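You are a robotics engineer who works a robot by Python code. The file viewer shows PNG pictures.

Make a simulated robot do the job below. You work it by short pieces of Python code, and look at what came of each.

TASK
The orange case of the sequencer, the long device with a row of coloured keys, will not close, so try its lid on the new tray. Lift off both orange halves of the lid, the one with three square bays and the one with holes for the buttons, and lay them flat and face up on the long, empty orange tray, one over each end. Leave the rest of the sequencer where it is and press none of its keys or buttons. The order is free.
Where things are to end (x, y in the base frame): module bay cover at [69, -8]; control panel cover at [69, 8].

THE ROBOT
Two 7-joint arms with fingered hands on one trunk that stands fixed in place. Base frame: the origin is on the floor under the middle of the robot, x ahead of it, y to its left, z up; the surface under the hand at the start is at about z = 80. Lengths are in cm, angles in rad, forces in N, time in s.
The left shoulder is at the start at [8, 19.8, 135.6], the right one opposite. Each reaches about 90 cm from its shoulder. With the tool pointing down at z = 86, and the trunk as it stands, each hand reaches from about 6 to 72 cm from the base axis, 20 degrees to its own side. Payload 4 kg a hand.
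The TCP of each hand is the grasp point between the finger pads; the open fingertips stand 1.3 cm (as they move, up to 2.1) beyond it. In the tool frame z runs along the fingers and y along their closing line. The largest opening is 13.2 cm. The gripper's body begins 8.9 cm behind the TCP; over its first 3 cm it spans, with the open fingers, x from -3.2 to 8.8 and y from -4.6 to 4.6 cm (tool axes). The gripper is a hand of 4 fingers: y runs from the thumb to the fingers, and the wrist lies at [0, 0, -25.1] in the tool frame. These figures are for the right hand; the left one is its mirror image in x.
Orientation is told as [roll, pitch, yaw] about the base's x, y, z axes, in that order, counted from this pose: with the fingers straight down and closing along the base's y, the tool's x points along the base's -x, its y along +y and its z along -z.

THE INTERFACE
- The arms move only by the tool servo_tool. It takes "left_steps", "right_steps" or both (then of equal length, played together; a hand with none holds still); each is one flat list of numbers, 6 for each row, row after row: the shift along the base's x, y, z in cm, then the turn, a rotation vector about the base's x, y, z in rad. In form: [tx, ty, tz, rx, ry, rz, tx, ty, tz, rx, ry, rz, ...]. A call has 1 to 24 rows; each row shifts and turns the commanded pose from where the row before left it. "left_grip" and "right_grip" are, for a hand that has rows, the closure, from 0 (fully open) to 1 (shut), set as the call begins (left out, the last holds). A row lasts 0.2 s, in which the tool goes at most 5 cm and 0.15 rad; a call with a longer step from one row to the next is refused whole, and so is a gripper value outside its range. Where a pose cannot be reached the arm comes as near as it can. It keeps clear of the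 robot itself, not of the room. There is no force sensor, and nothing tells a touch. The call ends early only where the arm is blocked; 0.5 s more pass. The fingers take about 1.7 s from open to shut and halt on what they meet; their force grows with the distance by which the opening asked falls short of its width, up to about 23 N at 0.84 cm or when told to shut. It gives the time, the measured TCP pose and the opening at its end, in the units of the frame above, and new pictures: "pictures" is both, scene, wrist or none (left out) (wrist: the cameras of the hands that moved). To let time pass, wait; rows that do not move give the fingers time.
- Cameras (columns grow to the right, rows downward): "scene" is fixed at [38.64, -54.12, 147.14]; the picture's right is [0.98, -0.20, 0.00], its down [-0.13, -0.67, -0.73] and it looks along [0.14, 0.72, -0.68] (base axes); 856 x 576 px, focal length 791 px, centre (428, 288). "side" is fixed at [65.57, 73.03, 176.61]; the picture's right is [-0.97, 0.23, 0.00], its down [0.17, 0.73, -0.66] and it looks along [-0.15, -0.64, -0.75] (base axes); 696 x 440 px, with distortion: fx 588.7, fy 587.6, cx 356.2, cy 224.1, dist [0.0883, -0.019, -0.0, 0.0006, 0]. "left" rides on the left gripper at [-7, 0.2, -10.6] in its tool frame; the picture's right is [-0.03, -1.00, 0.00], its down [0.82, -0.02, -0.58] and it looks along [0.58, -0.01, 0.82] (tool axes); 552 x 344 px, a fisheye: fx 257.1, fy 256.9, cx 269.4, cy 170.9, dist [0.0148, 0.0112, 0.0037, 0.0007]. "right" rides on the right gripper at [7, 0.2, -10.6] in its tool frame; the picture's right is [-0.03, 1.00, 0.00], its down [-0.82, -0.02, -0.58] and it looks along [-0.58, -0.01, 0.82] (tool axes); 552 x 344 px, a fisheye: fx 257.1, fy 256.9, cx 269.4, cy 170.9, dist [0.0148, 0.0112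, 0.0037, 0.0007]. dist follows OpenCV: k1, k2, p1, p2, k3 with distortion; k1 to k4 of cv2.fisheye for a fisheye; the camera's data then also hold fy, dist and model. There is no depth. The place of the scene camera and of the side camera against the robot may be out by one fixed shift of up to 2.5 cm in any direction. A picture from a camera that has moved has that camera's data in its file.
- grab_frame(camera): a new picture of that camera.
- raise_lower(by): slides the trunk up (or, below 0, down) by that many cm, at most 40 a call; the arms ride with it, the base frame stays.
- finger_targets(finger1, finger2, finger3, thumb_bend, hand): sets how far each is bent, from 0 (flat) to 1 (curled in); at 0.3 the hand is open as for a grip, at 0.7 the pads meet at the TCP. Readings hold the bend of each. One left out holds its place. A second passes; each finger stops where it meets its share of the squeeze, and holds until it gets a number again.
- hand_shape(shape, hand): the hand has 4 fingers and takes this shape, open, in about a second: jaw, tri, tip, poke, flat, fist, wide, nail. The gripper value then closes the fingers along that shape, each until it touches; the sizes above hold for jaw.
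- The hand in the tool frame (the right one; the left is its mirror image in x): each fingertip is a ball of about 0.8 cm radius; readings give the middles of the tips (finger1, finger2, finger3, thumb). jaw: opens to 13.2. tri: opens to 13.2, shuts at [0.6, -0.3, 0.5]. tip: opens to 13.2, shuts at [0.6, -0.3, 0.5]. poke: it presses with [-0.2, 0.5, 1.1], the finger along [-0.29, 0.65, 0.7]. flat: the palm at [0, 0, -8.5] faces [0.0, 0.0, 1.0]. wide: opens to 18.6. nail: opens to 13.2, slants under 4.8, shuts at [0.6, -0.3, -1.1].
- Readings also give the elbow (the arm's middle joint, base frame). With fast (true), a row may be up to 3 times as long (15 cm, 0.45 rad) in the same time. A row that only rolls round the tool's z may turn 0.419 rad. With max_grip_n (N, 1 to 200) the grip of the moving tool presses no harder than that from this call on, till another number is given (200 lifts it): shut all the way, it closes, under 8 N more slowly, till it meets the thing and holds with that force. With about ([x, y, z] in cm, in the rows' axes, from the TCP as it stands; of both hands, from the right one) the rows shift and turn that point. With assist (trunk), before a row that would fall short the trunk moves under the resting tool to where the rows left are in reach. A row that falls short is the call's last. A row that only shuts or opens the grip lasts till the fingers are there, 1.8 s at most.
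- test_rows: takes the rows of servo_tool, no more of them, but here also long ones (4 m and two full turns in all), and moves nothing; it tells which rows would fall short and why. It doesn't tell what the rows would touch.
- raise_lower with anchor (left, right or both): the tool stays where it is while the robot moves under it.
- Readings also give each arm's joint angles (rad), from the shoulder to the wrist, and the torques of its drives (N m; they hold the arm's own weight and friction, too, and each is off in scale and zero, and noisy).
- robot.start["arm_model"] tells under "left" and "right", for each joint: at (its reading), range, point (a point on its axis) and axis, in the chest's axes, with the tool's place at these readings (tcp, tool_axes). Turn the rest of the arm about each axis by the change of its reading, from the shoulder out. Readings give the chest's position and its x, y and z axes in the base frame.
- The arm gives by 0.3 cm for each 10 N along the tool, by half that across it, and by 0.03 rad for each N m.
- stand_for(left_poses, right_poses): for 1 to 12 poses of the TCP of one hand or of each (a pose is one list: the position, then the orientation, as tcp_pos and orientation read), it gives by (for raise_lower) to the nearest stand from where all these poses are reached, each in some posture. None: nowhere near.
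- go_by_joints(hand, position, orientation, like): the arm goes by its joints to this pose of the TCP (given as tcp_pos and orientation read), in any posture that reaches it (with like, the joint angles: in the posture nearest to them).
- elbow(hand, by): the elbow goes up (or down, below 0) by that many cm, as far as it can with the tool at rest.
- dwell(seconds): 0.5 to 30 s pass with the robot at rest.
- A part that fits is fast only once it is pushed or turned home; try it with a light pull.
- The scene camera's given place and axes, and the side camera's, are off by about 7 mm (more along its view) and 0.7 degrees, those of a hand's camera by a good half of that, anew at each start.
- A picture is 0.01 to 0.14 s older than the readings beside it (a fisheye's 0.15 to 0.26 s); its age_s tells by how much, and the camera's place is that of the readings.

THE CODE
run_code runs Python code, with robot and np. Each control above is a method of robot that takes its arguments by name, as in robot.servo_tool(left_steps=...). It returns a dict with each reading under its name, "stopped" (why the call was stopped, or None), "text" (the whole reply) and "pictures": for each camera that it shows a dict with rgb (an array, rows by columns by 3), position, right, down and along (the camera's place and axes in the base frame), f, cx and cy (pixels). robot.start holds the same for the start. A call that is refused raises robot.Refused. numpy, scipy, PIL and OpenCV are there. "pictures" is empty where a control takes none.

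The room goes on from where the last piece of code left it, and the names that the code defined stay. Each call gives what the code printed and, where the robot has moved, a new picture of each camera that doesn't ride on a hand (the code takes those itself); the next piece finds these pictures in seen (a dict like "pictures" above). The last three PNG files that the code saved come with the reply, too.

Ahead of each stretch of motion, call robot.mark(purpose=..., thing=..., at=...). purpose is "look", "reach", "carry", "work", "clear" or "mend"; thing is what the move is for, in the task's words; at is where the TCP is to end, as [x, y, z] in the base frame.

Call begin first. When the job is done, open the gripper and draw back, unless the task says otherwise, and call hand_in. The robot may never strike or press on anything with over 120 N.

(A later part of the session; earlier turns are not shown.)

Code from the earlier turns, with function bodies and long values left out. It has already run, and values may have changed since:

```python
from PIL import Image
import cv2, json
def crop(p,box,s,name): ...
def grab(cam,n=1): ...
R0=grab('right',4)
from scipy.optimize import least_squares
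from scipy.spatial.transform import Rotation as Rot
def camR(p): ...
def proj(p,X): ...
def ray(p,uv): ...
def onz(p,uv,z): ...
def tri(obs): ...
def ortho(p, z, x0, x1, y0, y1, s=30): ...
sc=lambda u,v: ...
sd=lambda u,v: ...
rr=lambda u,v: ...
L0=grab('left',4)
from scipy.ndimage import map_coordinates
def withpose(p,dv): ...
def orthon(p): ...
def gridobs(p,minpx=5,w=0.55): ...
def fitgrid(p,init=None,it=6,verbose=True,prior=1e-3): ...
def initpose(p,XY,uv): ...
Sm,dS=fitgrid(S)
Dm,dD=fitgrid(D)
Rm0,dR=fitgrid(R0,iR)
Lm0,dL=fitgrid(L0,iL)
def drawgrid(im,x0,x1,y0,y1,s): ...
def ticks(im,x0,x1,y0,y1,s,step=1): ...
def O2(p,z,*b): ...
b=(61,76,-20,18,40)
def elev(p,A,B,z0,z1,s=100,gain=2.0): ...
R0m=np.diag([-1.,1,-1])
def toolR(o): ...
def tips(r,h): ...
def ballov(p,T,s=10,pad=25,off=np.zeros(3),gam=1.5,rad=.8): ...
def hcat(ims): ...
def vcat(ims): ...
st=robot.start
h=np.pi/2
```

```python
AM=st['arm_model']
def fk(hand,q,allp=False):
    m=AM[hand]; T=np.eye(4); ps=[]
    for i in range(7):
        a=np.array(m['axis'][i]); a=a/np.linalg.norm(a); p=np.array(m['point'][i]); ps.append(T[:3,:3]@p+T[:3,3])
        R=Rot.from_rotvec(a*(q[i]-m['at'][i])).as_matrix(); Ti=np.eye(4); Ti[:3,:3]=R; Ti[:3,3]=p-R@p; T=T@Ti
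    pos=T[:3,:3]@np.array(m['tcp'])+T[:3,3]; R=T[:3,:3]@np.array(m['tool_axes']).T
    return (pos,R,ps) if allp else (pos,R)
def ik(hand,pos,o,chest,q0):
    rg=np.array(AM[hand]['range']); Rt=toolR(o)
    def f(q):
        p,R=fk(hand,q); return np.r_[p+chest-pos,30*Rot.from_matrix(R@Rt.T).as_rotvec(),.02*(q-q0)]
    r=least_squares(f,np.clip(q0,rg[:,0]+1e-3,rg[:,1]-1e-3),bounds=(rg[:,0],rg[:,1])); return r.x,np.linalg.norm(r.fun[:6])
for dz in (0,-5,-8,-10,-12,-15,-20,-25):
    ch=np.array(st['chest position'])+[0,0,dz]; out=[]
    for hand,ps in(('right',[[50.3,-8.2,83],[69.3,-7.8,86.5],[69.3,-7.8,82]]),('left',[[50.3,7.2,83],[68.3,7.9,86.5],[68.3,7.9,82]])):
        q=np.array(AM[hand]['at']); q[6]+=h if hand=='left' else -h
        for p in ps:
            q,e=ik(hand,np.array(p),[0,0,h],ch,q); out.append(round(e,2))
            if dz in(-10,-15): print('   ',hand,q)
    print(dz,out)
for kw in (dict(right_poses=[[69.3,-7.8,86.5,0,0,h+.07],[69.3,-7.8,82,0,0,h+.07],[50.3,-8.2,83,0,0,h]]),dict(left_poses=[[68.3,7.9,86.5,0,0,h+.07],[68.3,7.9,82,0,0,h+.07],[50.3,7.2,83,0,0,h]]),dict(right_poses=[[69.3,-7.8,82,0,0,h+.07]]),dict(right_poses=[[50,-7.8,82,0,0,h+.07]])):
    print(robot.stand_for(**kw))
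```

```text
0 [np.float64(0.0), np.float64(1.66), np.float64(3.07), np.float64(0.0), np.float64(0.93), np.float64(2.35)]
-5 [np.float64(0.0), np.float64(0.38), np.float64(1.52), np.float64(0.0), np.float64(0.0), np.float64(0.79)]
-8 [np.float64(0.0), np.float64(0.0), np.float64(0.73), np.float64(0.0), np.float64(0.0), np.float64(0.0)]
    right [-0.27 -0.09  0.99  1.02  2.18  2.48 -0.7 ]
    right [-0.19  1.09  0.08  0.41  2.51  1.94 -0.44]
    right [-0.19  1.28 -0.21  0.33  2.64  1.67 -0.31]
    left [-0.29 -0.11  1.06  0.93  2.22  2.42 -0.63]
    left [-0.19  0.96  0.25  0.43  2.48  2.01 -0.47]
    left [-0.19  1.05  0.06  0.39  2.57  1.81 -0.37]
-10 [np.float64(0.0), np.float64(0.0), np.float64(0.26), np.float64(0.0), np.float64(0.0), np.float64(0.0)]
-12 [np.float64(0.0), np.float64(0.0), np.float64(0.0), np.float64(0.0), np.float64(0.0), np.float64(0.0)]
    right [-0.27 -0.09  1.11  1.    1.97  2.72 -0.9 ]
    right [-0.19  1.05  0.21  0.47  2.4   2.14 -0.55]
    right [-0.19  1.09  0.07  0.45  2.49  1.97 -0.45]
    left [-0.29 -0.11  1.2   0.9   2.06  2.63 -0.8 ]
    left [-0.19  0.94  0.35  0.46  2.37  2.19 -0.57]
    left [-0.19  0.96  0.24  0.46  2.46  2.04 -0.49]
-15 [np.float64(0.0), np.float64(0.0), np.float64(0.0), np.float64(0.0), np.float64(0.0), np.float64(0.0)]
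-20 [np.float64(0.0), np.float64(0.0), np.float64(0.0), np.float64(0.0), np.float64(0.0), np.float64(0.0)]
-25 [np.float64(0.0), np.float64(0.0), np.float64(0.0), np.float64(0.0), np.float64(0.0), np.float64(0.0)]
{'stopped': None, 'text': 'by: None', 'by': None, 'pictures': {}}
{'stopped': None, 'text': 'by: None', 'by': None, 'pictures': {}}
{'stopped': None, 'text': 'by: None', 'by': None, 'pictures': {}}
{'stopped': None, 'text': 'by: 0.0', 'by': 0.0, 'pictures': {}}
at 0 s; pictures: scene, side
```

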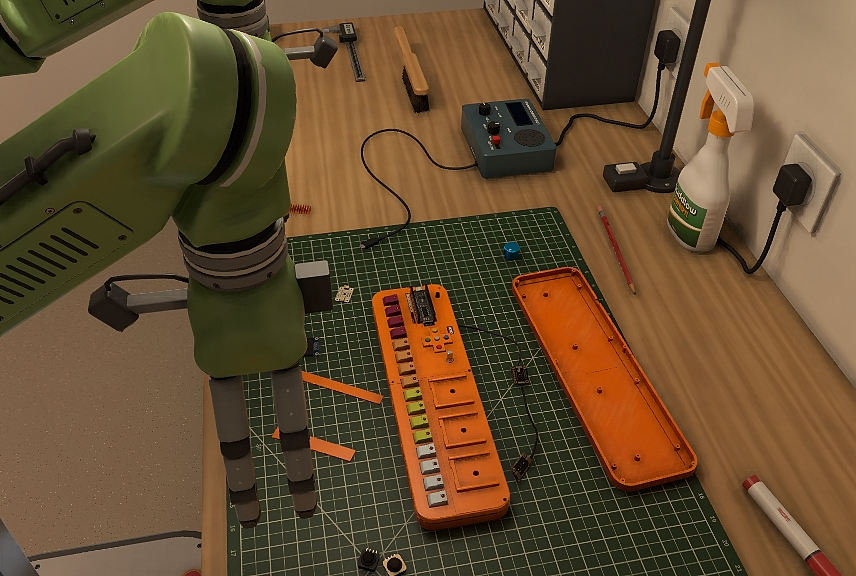

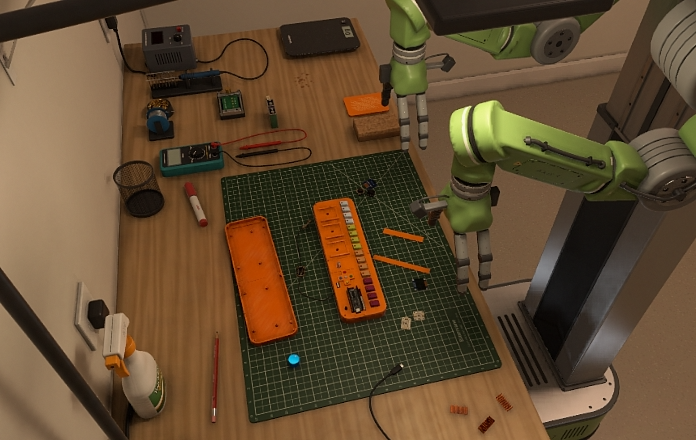

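```python
LOG=[]
def brief(r,hand):
    print('t',r['t'],'stopped',r['stopped'],hand,r[hand+'_tcp_pos'],r[hand+'_orientation'],'w',r[hand+'_width'],'tips',r[hand+'_fingertips'],'q',r[hand+'_joint angles'],'chest',r['chest position'])
def ease(n):
    w=np.minimum(np.minimum(np.arange(n)+1,n-np.arange(n)),2.0); return w/w.sum()
def seg(d,rv,n): return np.outer(ease(n),np.r_[d,rv])
def flat(a): return [float(x) for x in np.array(a).ravel()]
def shoot(r,hand,n=4,fixed=True):
    p=grab(hand,n); e=dict(r=r,hand=hand,p=p)
    if fixed:
        for nm,ref in(('scene',Sm),('side',Dm)):
            q=dict(ref); q['rgb']=grab(nm,n)['rgb']; e[nm]=q
    LOG.append(e); return e
LOG.append(dict(r=st,hand='right',p=R0,scene=Sm,side=Dm,pm=Rm0)); LOG.append(dict(r=st,hand='left',p=L0,scene=Sm,side=Dm,pm=Lm0))
rows=seg(np.array([50.25,-8.2,101.5])-st['right_tcp_pos'],[0,0,h],12)
print(robot.test_rows(right_steps=flat(rows))['text'])
robot.mark(purpose='reach',thing='module bay cover',at=[50.25,-8.2,83.1])
r=robot.servo_tool(right_steps=flat(rows),right_grip=0.18); brief(r,'right')
e=shoot(r,'right')
if r['stopped'] is None and abs(r['right_tcp_pos'][2]-101.5)<.5:
    r=robot.raise_lower(by=-15); brief(r,'right'); brief(r,'left')
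    e=shoot(r,'right')
crop(LOG[2]['p'],(0,0,552,344),2.5,'a.png'); crop(e['p'],(0,0,552,344),2.5,'b.png')
Image.fromarray(ballov(e['scene'],tips(r,'right'),7,35)).save('c.png')
```

```text
every row is in reach
right fingertips at the last pose, as now bent (base frame): [[42.8, -9.9, 101.0], [42.8, -6.3, 101.0], [57.6, -6.3, 101.0], [57.6, -9.9, 101.0]]
t 3.4 stopped None right [50.3, -7.96, 101.59] [0.003, -0.003, 1.565] w 10.59 tips [[1.81, 6.19, 0.5], [-1.8, 6.24, 0.52], [-1.78, -6.13, 0.45], [1.84, -6.17, 0.43]] q [-0.265, -0.185, 1.522, 0.628, 2.101, 2.576, -0.773] chest [0.13, 0.04, 135.26]
t 5.7 stopped None right [50.09, -8.1, 86.53] [0.003, -0.003, 1.565] w 10.59 tips [[1.81, 6.19, 0.5], [-1.8, 6.24, 0.52], [-1.78, -6.13, 0.45], [1.84, -6.17, 0.43]] q [-0.267, -0.182, 1.475, 0.677, 2.091, 2.59, -0.78] chest [0.16, 0.05, 120.84]
t 5.7 stopped None left [35.17, 16.41, 85.2] [0.001, 0.002, -0.001] w 13.21 tips [[-1.84, 7.42, 0.44], [1.72, 7.37, 0.48], [1.87, -7.41, 0.5], [-1.81, -7.43, 0.53]] q [-0.122, -1.021, 1.632, 1.408, 1.976, 2.719, -2.615] chest [0.16, 0.05, 120.84]
at 6 s; pictures: scene, side, a.png, b.png, c.png
```

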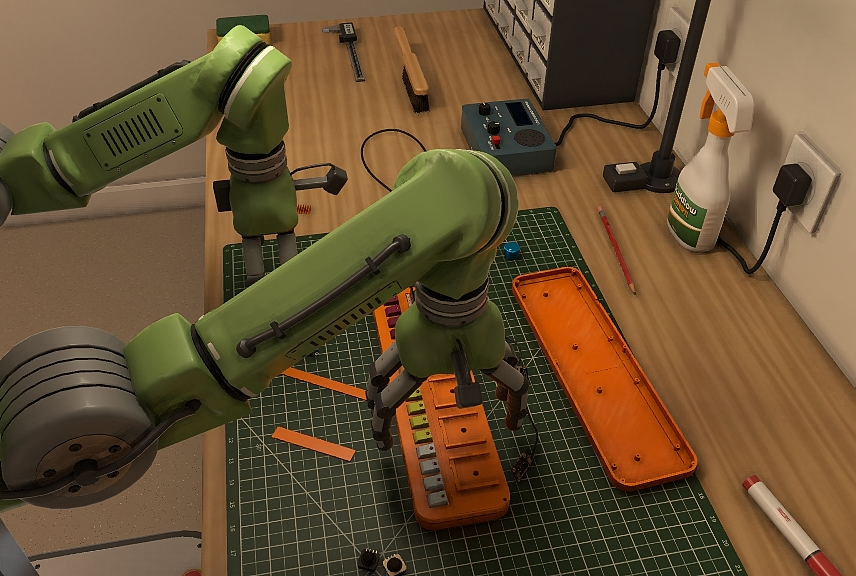

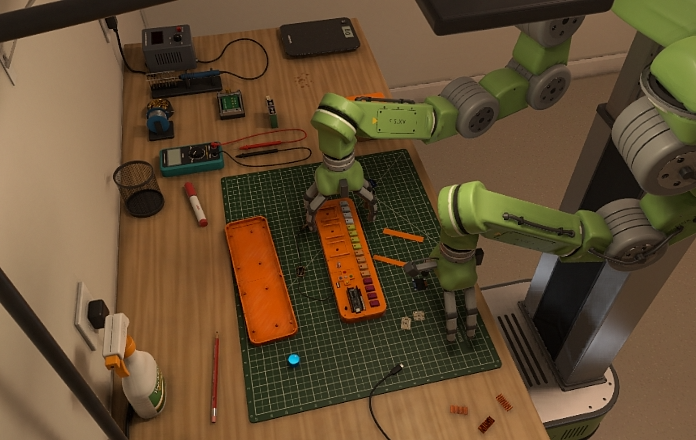

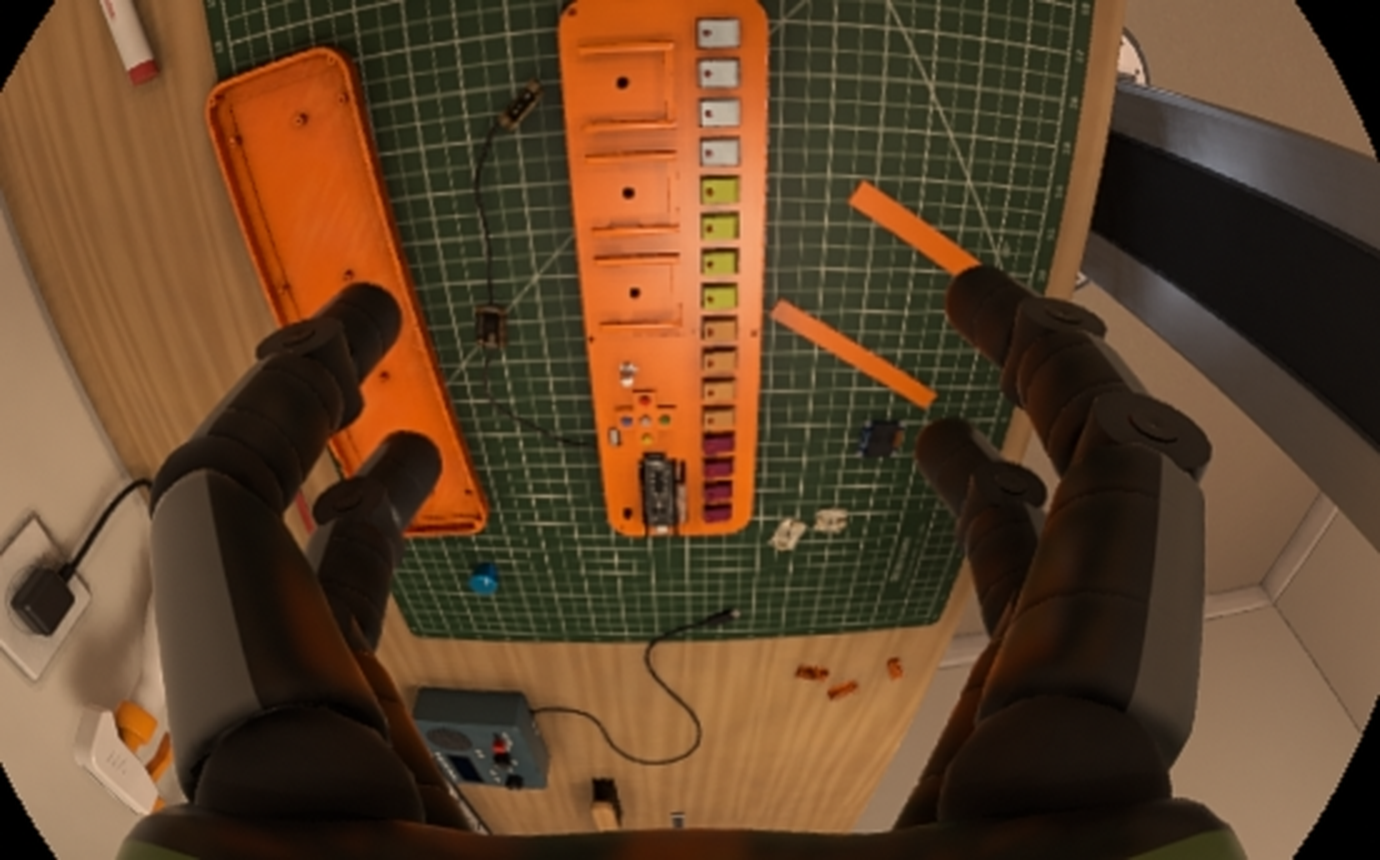

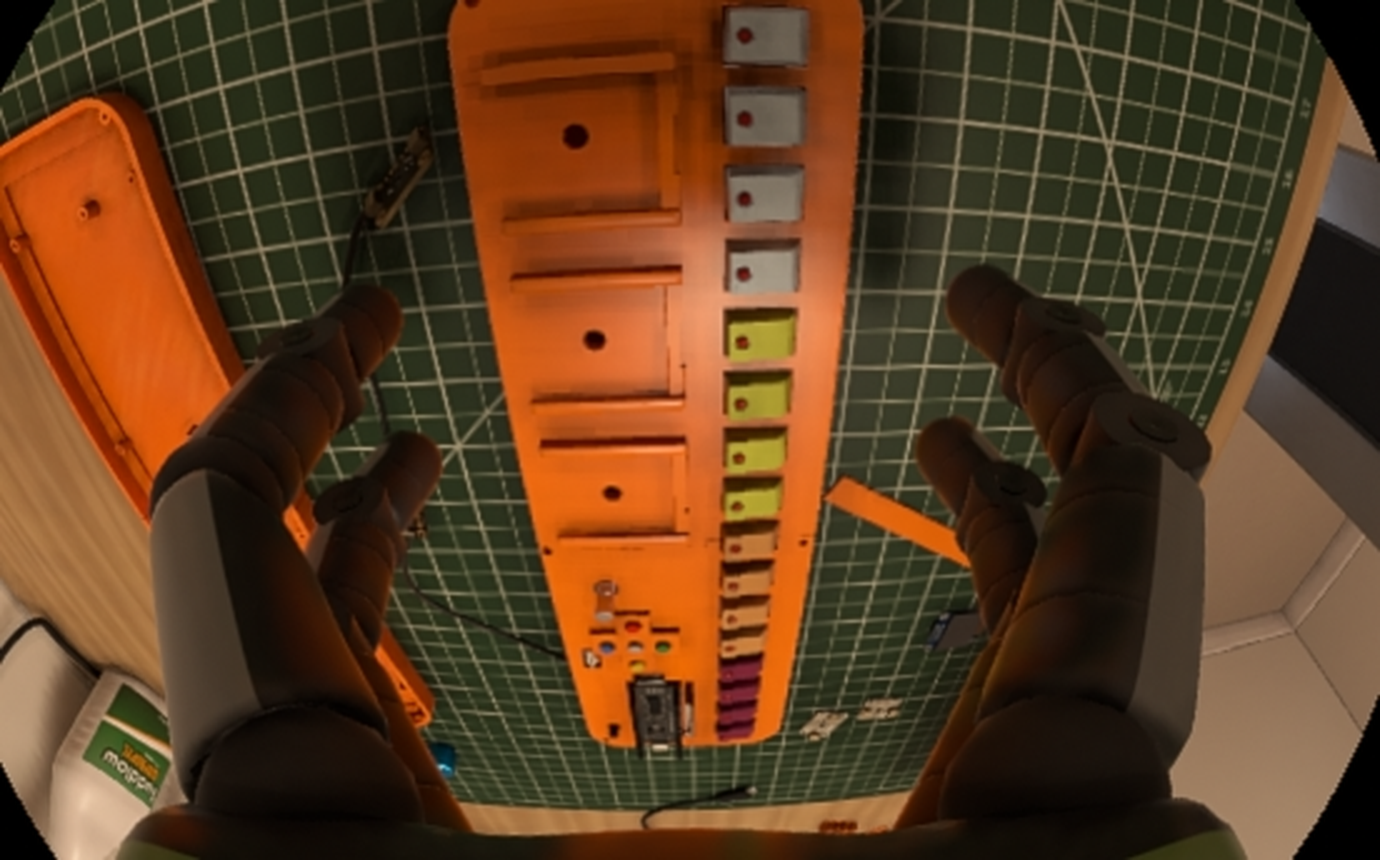

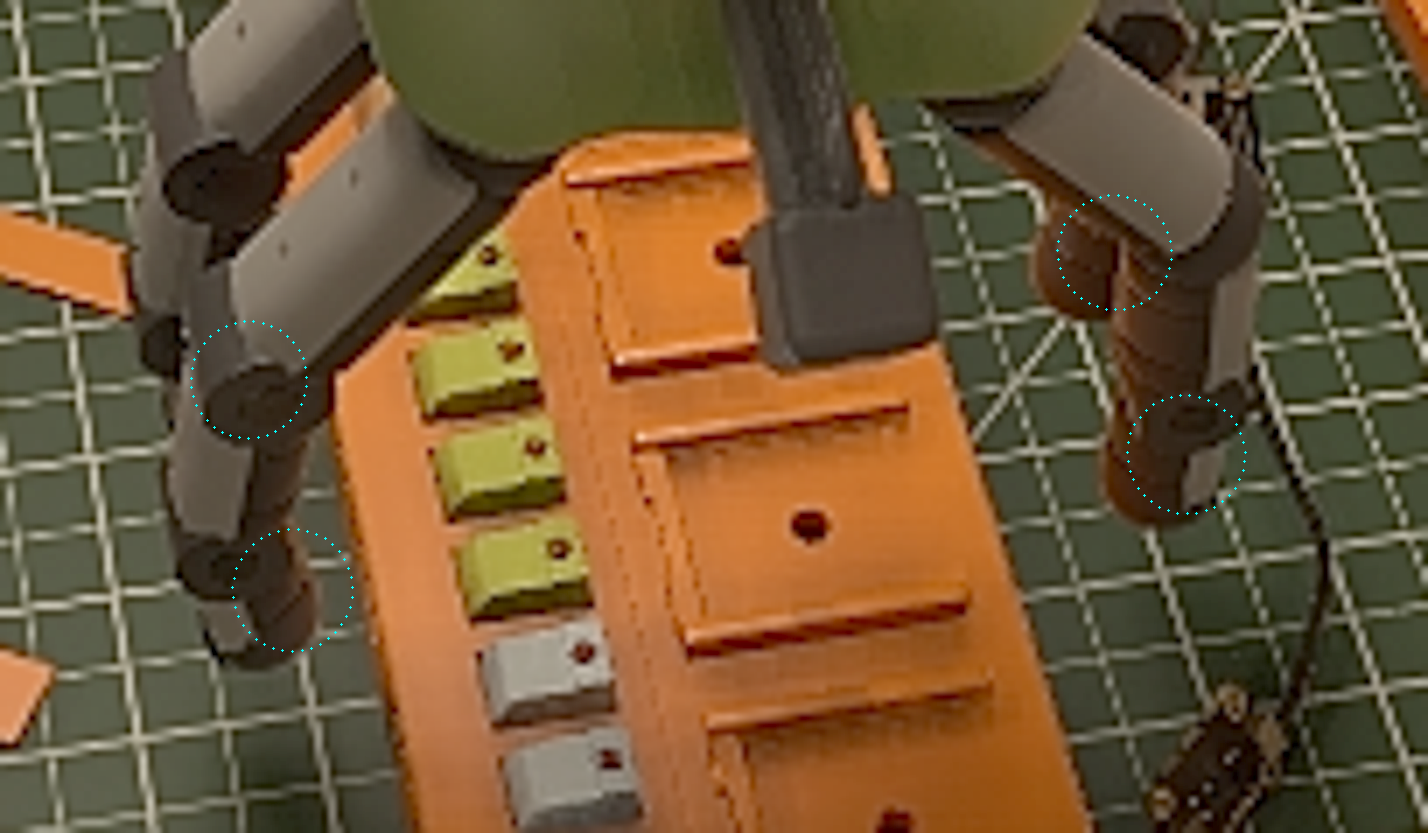

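```python
def fithand(e,ref):
    # carry the correction of an earlier picture over, in the camera's own frame
    p=orthon(e['p']); a=orthon(ref['p']); m=ref['pm']
    dR=camR(m)@camR(a).T; dt=camR(a)@(m['position']-a['position'])
    Rn=dR@camR(p); init=np.r_[camR(p).T@dt,Rot.from_matrix(Rn.T@camR(p)).as_rotvec()]
    best=None
    for ox in (0,-.5,.5):
        for oy in (0,-.5,.5):
            try:
                pm,dv=fitgrid(p,init+[ox,oy,0,0,0,0],it=4,verbose=False)
            except Exception as ex: continue
            X,uv,n=gridobs(pm); sc_=(np.abs(((proj(pm,X)-uv)*n).sum(1))<.3).sum()
            if best is None or sc_>best[0]+20: best=(sc_,dv)
    e['pm'],e['dv']=fitgrid(p,best[1],it=3); return e['pm']
fithand(LOG[2],LOG[0]); fithand(LOG[3],LOG[2])
for e in LOG:
    r=e['r'];hd=e['hand'];Rt=toolR(r[hd+'_orientation'])
    print(hd,'given cam in tool',Rt.T@(e['p']['position']-r[hd+'_tcp_pos']),'fit cam-tcp',e['pm']['position']-r[hd+'_tcp_pos'])
b=(43,57,-20,18,40)
Image.fromarray(np.vstack([O2(LOG[i]['pm'],82.3,*b) for i in (2,3)])).save('a.png')
e=LOG[3];T=tips(e['r'],'right')
Image.fromarray(ballov(e['side'],T,14,12,off=[-.4,-.1,-.1])).save('b.png')
Image.fromarray(ballov(LOG[2]['scene'],tips(LOG[2]['r'],'right'),6,25,off=[-.4,-.1,-.1])).save('c.png')
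```

```text
925 med 0.109 dv [-0.41  0.34 -0.55] [-0.22  0.34 -0.07]
670 med 0.105 dv [-0.39  0.19 -0.46] [-0.16  0.32 -0.04]
right given cam in tool [  7.05   0.13 -10.76] fit cam-tcp [-7.22  0.1  10.17]
left given cam in tool [ -6.88   0.12 -10.65] fit cam-tcp [ 7.    0.54 11.01]
right given cam in tool [  7.23   0.26 -10.6 ] fit cam-tcp [-0.68 -6.92 10.03]
right given cam in tool [  6.94   0.15 -10.65] fit cam-tcp [-0.55 -6.78 10.17]
at 6 s; pictures: a.png, b.png, c.png
```

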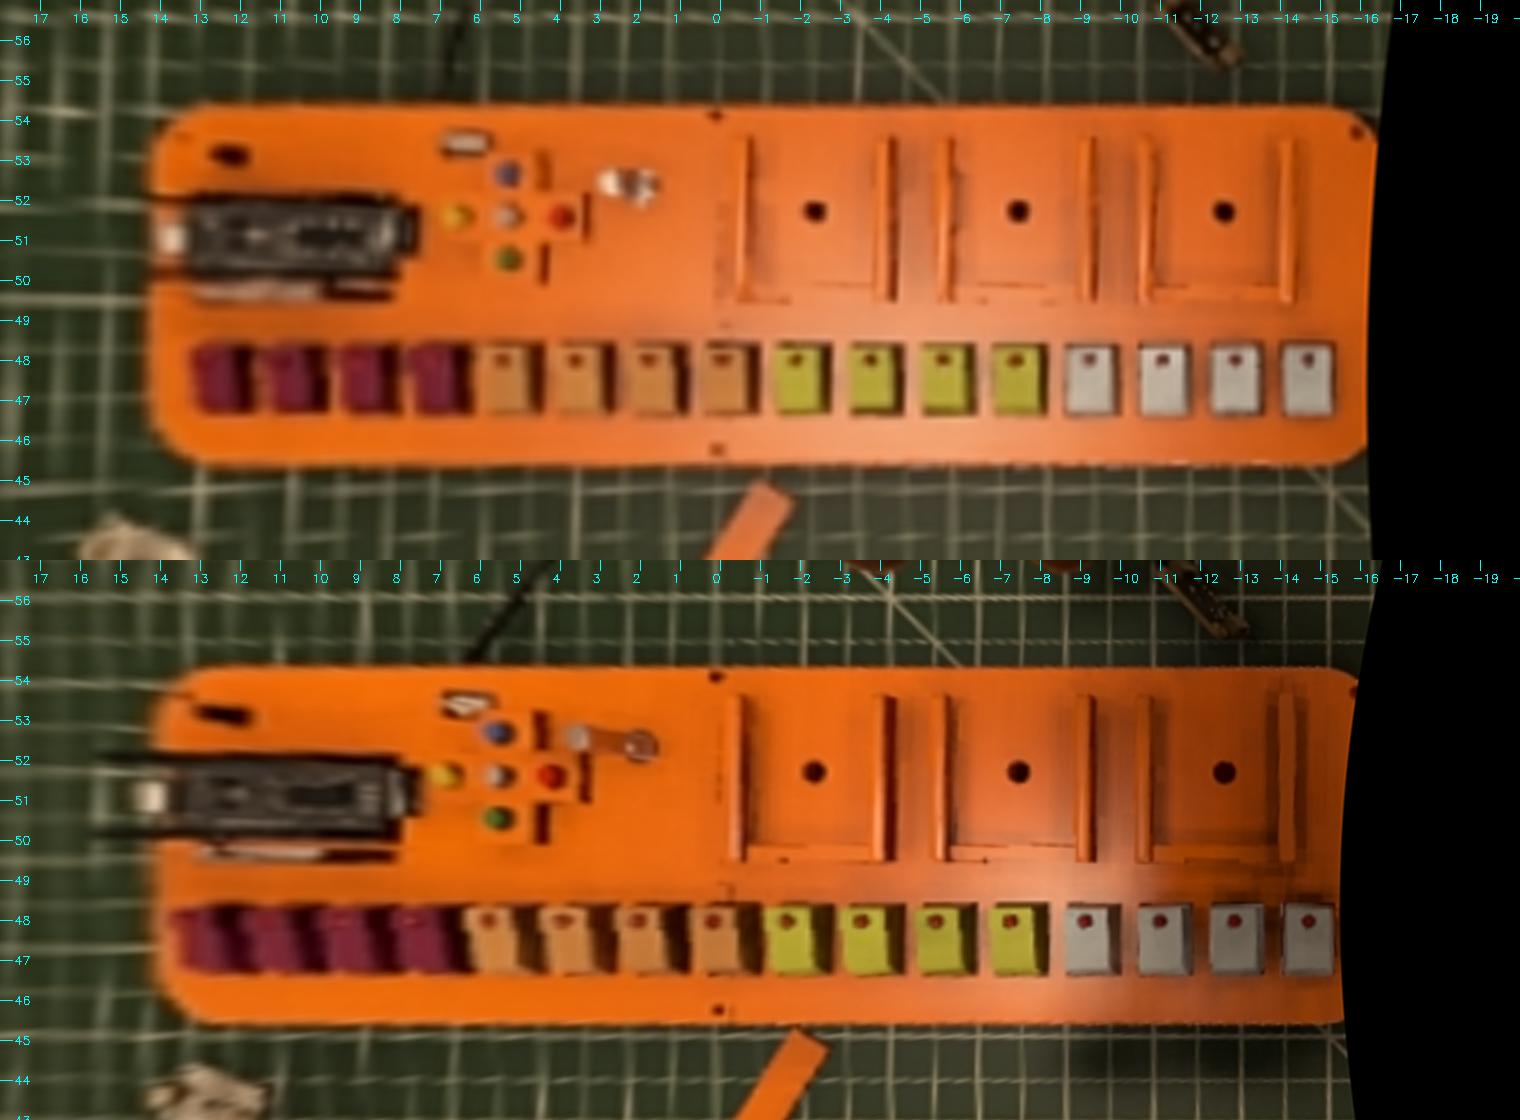

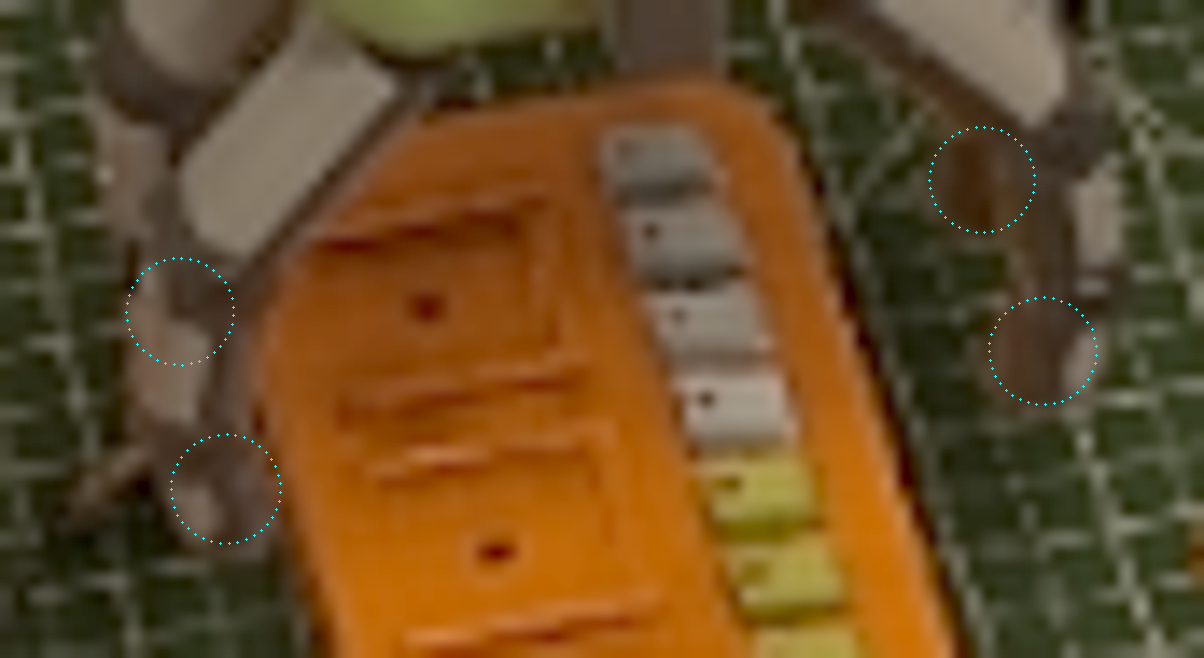

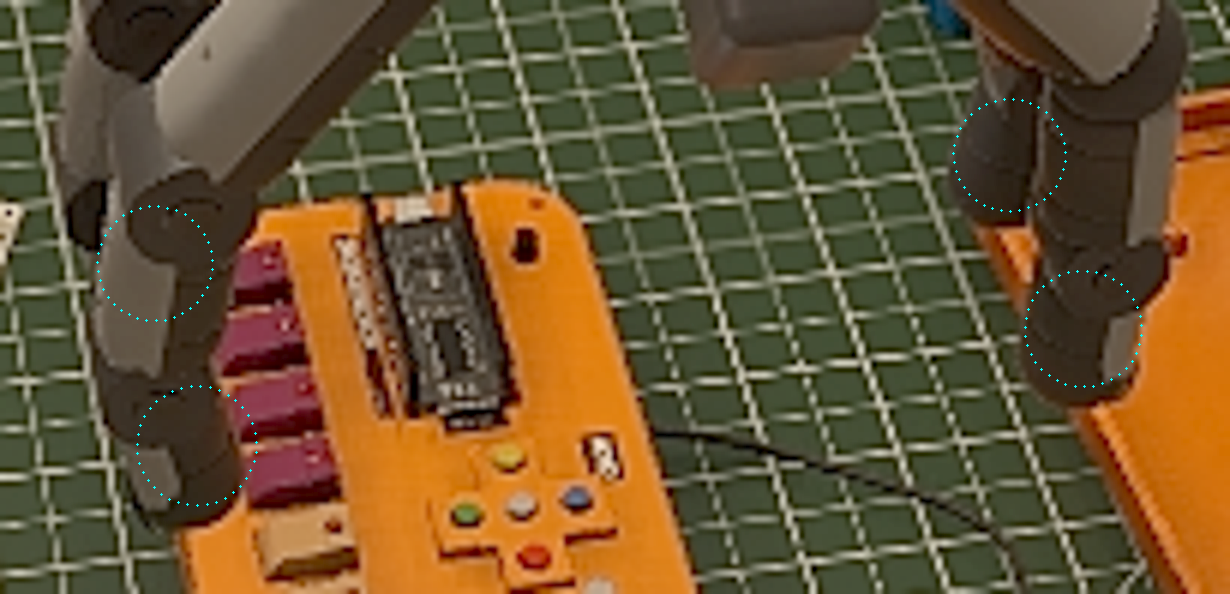

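```python
def edgepts(p,X,a0,a1,rad=.75,w=.3,n=16):
    # radial search for the outline of a ball near X; angles in the picture (deg, 0 = right, 90 = down)
    c=proj(p,X)[0]; d=X-p['position']; L=np.linalg.norm(d); d=d/L
    ex=p['right']-d*(p['right']@d); ex/=np.linalg.norm(ex); ey=np.cross(d,ex)
    im=np.sqrt(p['rgb'].astype(float)); out=[]
    for a in np.radians(np.linspace(a0,a1,n)):
        rs=np.linspace(rad-w,rad+w,41); uv=proj(p,X+np.outer(rs,np.cos(a)*ex+np.sin(a)*ey))
        v=np.stack([map_coordinates(im[...,k],[uv[:,1],uv[:,0]],order=3) for k in range(3)],1)
        gd=np.linalg.norm(np.gradient(v,axis=0),axis=1); k=gd[2:-2].argmax()+2; out.append(uv[k])
    return np.array(out)
def sres(p,X,rad,uv):
    d=ray(p,uv); v=X-p['position']; return np.linalg.norm(np.cross(d,v),axis=1)-rad
def showpts(p,uvs,s=8,pad=10,X=None,rad=.75):
    uv=np.vstack(uvs); x0,y0=np.floor(uv.min(0)-pad).astype(int); x1,y1=np.ceil(uv.max(0)+pad).astype(int)
    im=np.array(Image.fromarray(p['rgb']).crop((x0,y0,x1,y1)).resize(((x1-x0)*s,(y1-y0)*s),Image.BICUBIC)); im=(255*(im/255.)**(1/1.5)).astype(np.uint8)
    for q in uv: cv2.circle(im,tuple(np.round((q-[x0,y0]+.5)*s).astype(int).tolist()),2,(0,255,255),-1)
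    return im
e2,e3=LOG[2],LOG[3]
off0=np.array([-.5,0,-.35])
T2=tips(e2['r'],'right')+off0; T3=tips(e3['r'],'right')+off0
print(T3)
Image.fromarray(ballov(e2['pm'],T2,5,25,rad=.75)).save('a.png')
Image.fromarray(vcat([ballov(e2['scene'],T2,7,15,rad=.75),ballov(e3['scene'],T3,8,15,rad=.75)])).save('b.png')
```

```text
[[43.39 -9.87 85.69]
 [43.36 -6.26 85.68]
 [55.73 -6.35 85.72]
 [55.75 -9.97 85.73]]
at 6 s; pictures: a.png, b.png
```

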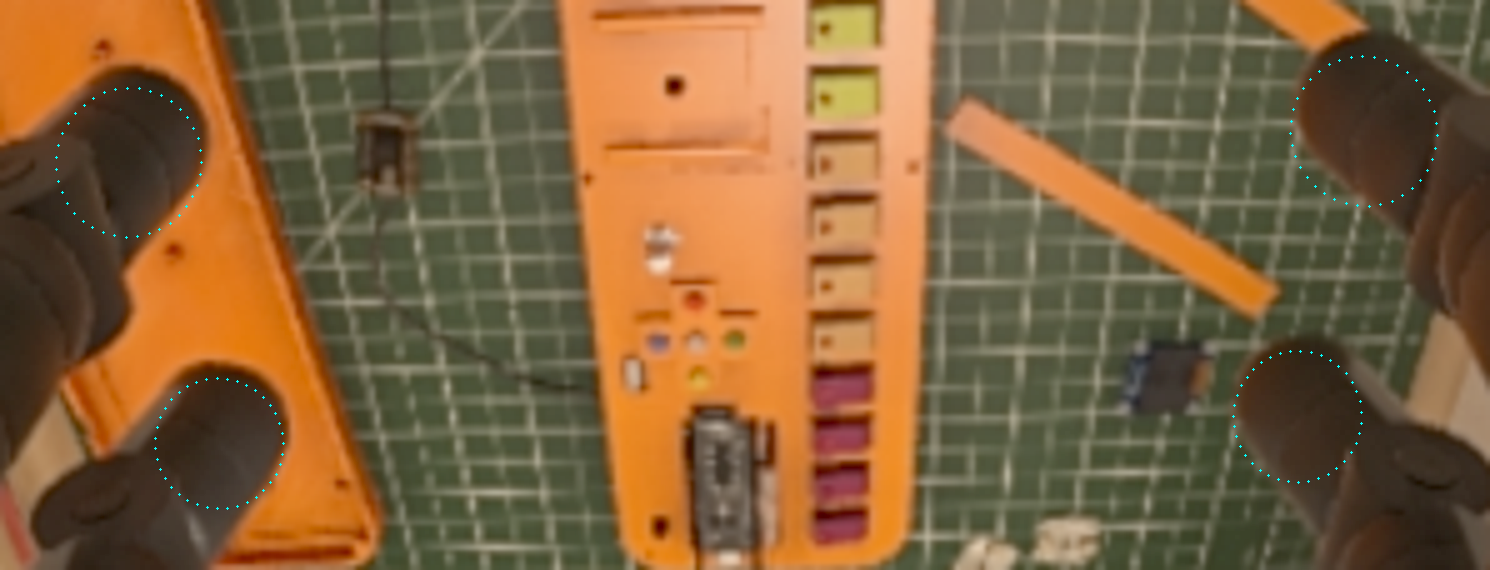

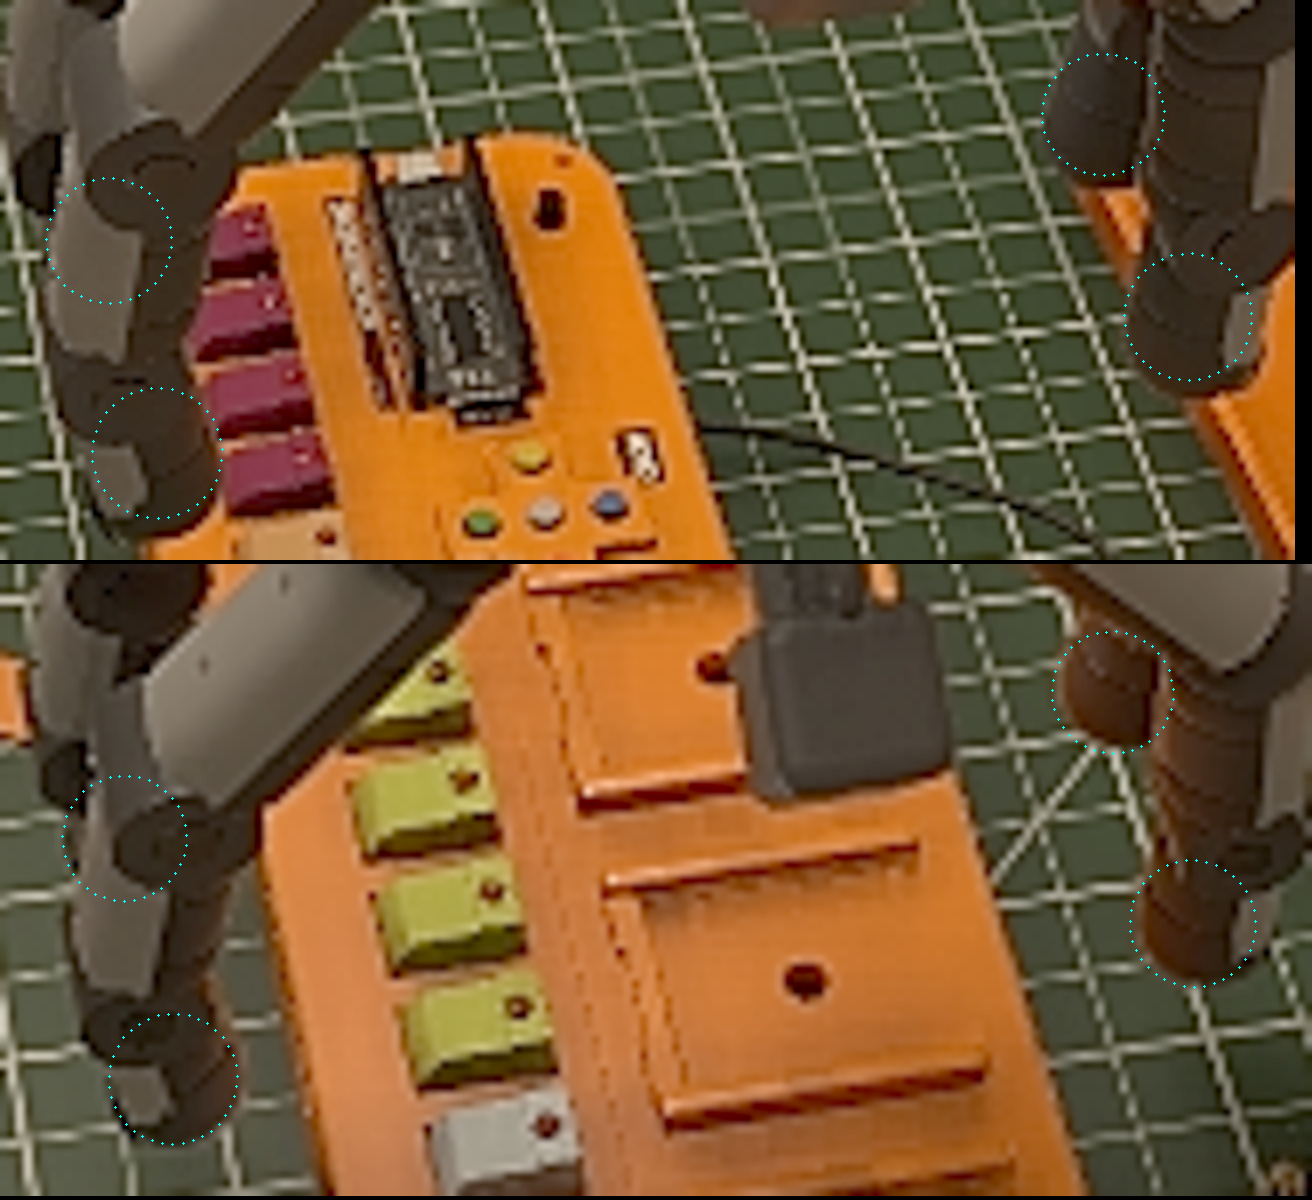

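```python
def nomtips(r,hand):
    t=np.array(r[hand+'_fingertips']); return np.sign(t)*[1.8,np.abs(t[:,1]).mean(),0]+[0,0,.5]
# tool pose in the mat frame from a fitted hand camera; HE = camera position and axes in the tool frame
def toolpose(pm,HE):
    Rt=camR(pm).T@HE[1]; return pm['position']-Rt@HE[0],Rt
def meanHE(es):
    # the camera's axes in the tool frame, taking the mat as level and unturned
    Rs=[camR(e['pm'])@toolR(e['r'][e['hand']+'_orientation']) for e in es]; return Rot.from_matrix(Rs).mean().as_matrix(),Rs
Rm_,Rs=meanHE([LOG[0],e2,e3]); print([np.degrees(Rot.from_matrix(R.T@Rm_).as_rotvec()) for R in Rs])
def tipsM(e,HE):
    p,Rt=toolpose(e['pm'],HE); return p+nomtips(e['r'],e['hand'])@Rt.T
HE=(np.array([7.05,.1,-10.45]),Rm_)
spec=[(e2,'pm',0,130,290),(e2,'pm',1,130,290),(e2,'pm',2,-130,40),(e2,'pm',3,-120,45),
      (e2,'scene',0,-20,90),(e2,'scene',3,70,190),(e2,'scene',2,90,180),(e3,'scene',0,-10,110),(e3,'scene',3,50,190),(e3,'scene',2,90,190),
      (e3,'side',1,60,180),(e3,'side',2,0,120)]
for it in range(3):
    ob=[(e,k,i,edgepts(e[k],tipsM(e,HE)[i],a0,a1,rad=.72,w=.3 if it==0 else .2)) for e,k,i,a0,a1 in spec]
    def f(x):
        H=(x[:3],Rm_@Rot.from_rotvec(x[3:6]).as_matrix())
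        return np.r_[np.concatenate([sres(e[k],tipsM(e,H)[i],x[6],uv)*(.4 if k=='side' else 1) for e,k,i,uv in ob]),x[3:6]*30]
    rr_=least_squares(f,np.r_[HE[0],0,0,0,.72],loss='soft_l1',f_scale=.04); x=rr_.x
    HE=(x[:3],Rm_@Rot.from_rotvec(x[3:6]).as_matrix()); print(x[:3],np.degrees(x[3:6]),x[6],np.median(np.abs(rr_.fun)))
print([(k,i,sres(e[k],tipsM(e,HE)[i],x[6],uv).mean().round(2)) for e,k,i,uv in ob])
for e in (LOG[0],e2,e3):
    p,Rt=toolpose(e['pm'],HE); print('tcp mat',p,'minus reading',p-e['r']['right_tcp_pos'],'rpy',Rot.from_matrix(Rt@R0m).as_euler('xyz').round(4).tolist())
print(tipsM(e3,HE))
HER=HE
Image.fromarray(ballov(e2['pm'],tipsM(e2,HE),5,25,rad=x[6])).save('a.png')
Image.fromarray(vcat([ballov(e2['scene'],tipsM(e2,HE),7,15,rad=x[6]),ballov(e3['scene'],tipsM(e3,HE),8,15,rad=x[6])])).save('b.png')
Image.fromarray(ballov(e3['side'],tipsM(e3,HE),14,12,rad=x[6])).save('c.png')
```

```text
[array([-0.03, -0.01,  0.1 ]), array([-0.01,  0.04, -0.11]), array([ 0.05, -0.03,  0.01])]
[  6.86   0.14 -10.55] [-0.08 -0.    0.03] 0.758416682673636 0.03943494576945139
[  6.73   0.14 -10.5 ] [ 0.01 -0.03 -0.08] 0.7608426073531103 0.04065299160409439
[  6.69   0.12 -10.44] [ 0.02 -0.04 -0.1 ] 0.7785655626083903 0.04077804309152544
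[('pm', 0, np.float64(0.0)), ('pm', 1, np.float64(-0.01)), ('pm', 2, np.float64(0.01)), ('pm', 3, np.float64(-0.0)), ('scene', 0, np.float64(0.04)), ('scene', 3, np.float64(0.03)), ('scene', 2, np.float64(0.03)), ('scene', 0, np.float64(-0.01)), ('scene', 3, np.float64(-0.05)), ('scene', 2, np.float64(-0.01)), ('side', 1, np.float64(0.08)), ('side', 2, np.float64(0.09))]
tcp mat [ 34.34 -17.07 101.2 ] minus reading [-0.53 -0.01 -0.27] rpy [0.0012, 0.0002, 0.0009]
tcp mat [ 49.72  -8.15 101.21] minus reading [-0.58 -0.19 -0.38] rpy [0.0028, -0.003, 1.5686]
tcp mat [49.67 -8.15 86.29] minus reading [-0.42 -0.05 -0.24] rpy [0.0017, -0.0043, 1.5666]
[[43.48 -9.92 85.8 ]
 [43.49 -6.32 85.81]
 [55.86 -6.37 85.79]
 [55.84 -9.97 85.78]]
at 6 s; pictures: a.png, b.png, c.png
```

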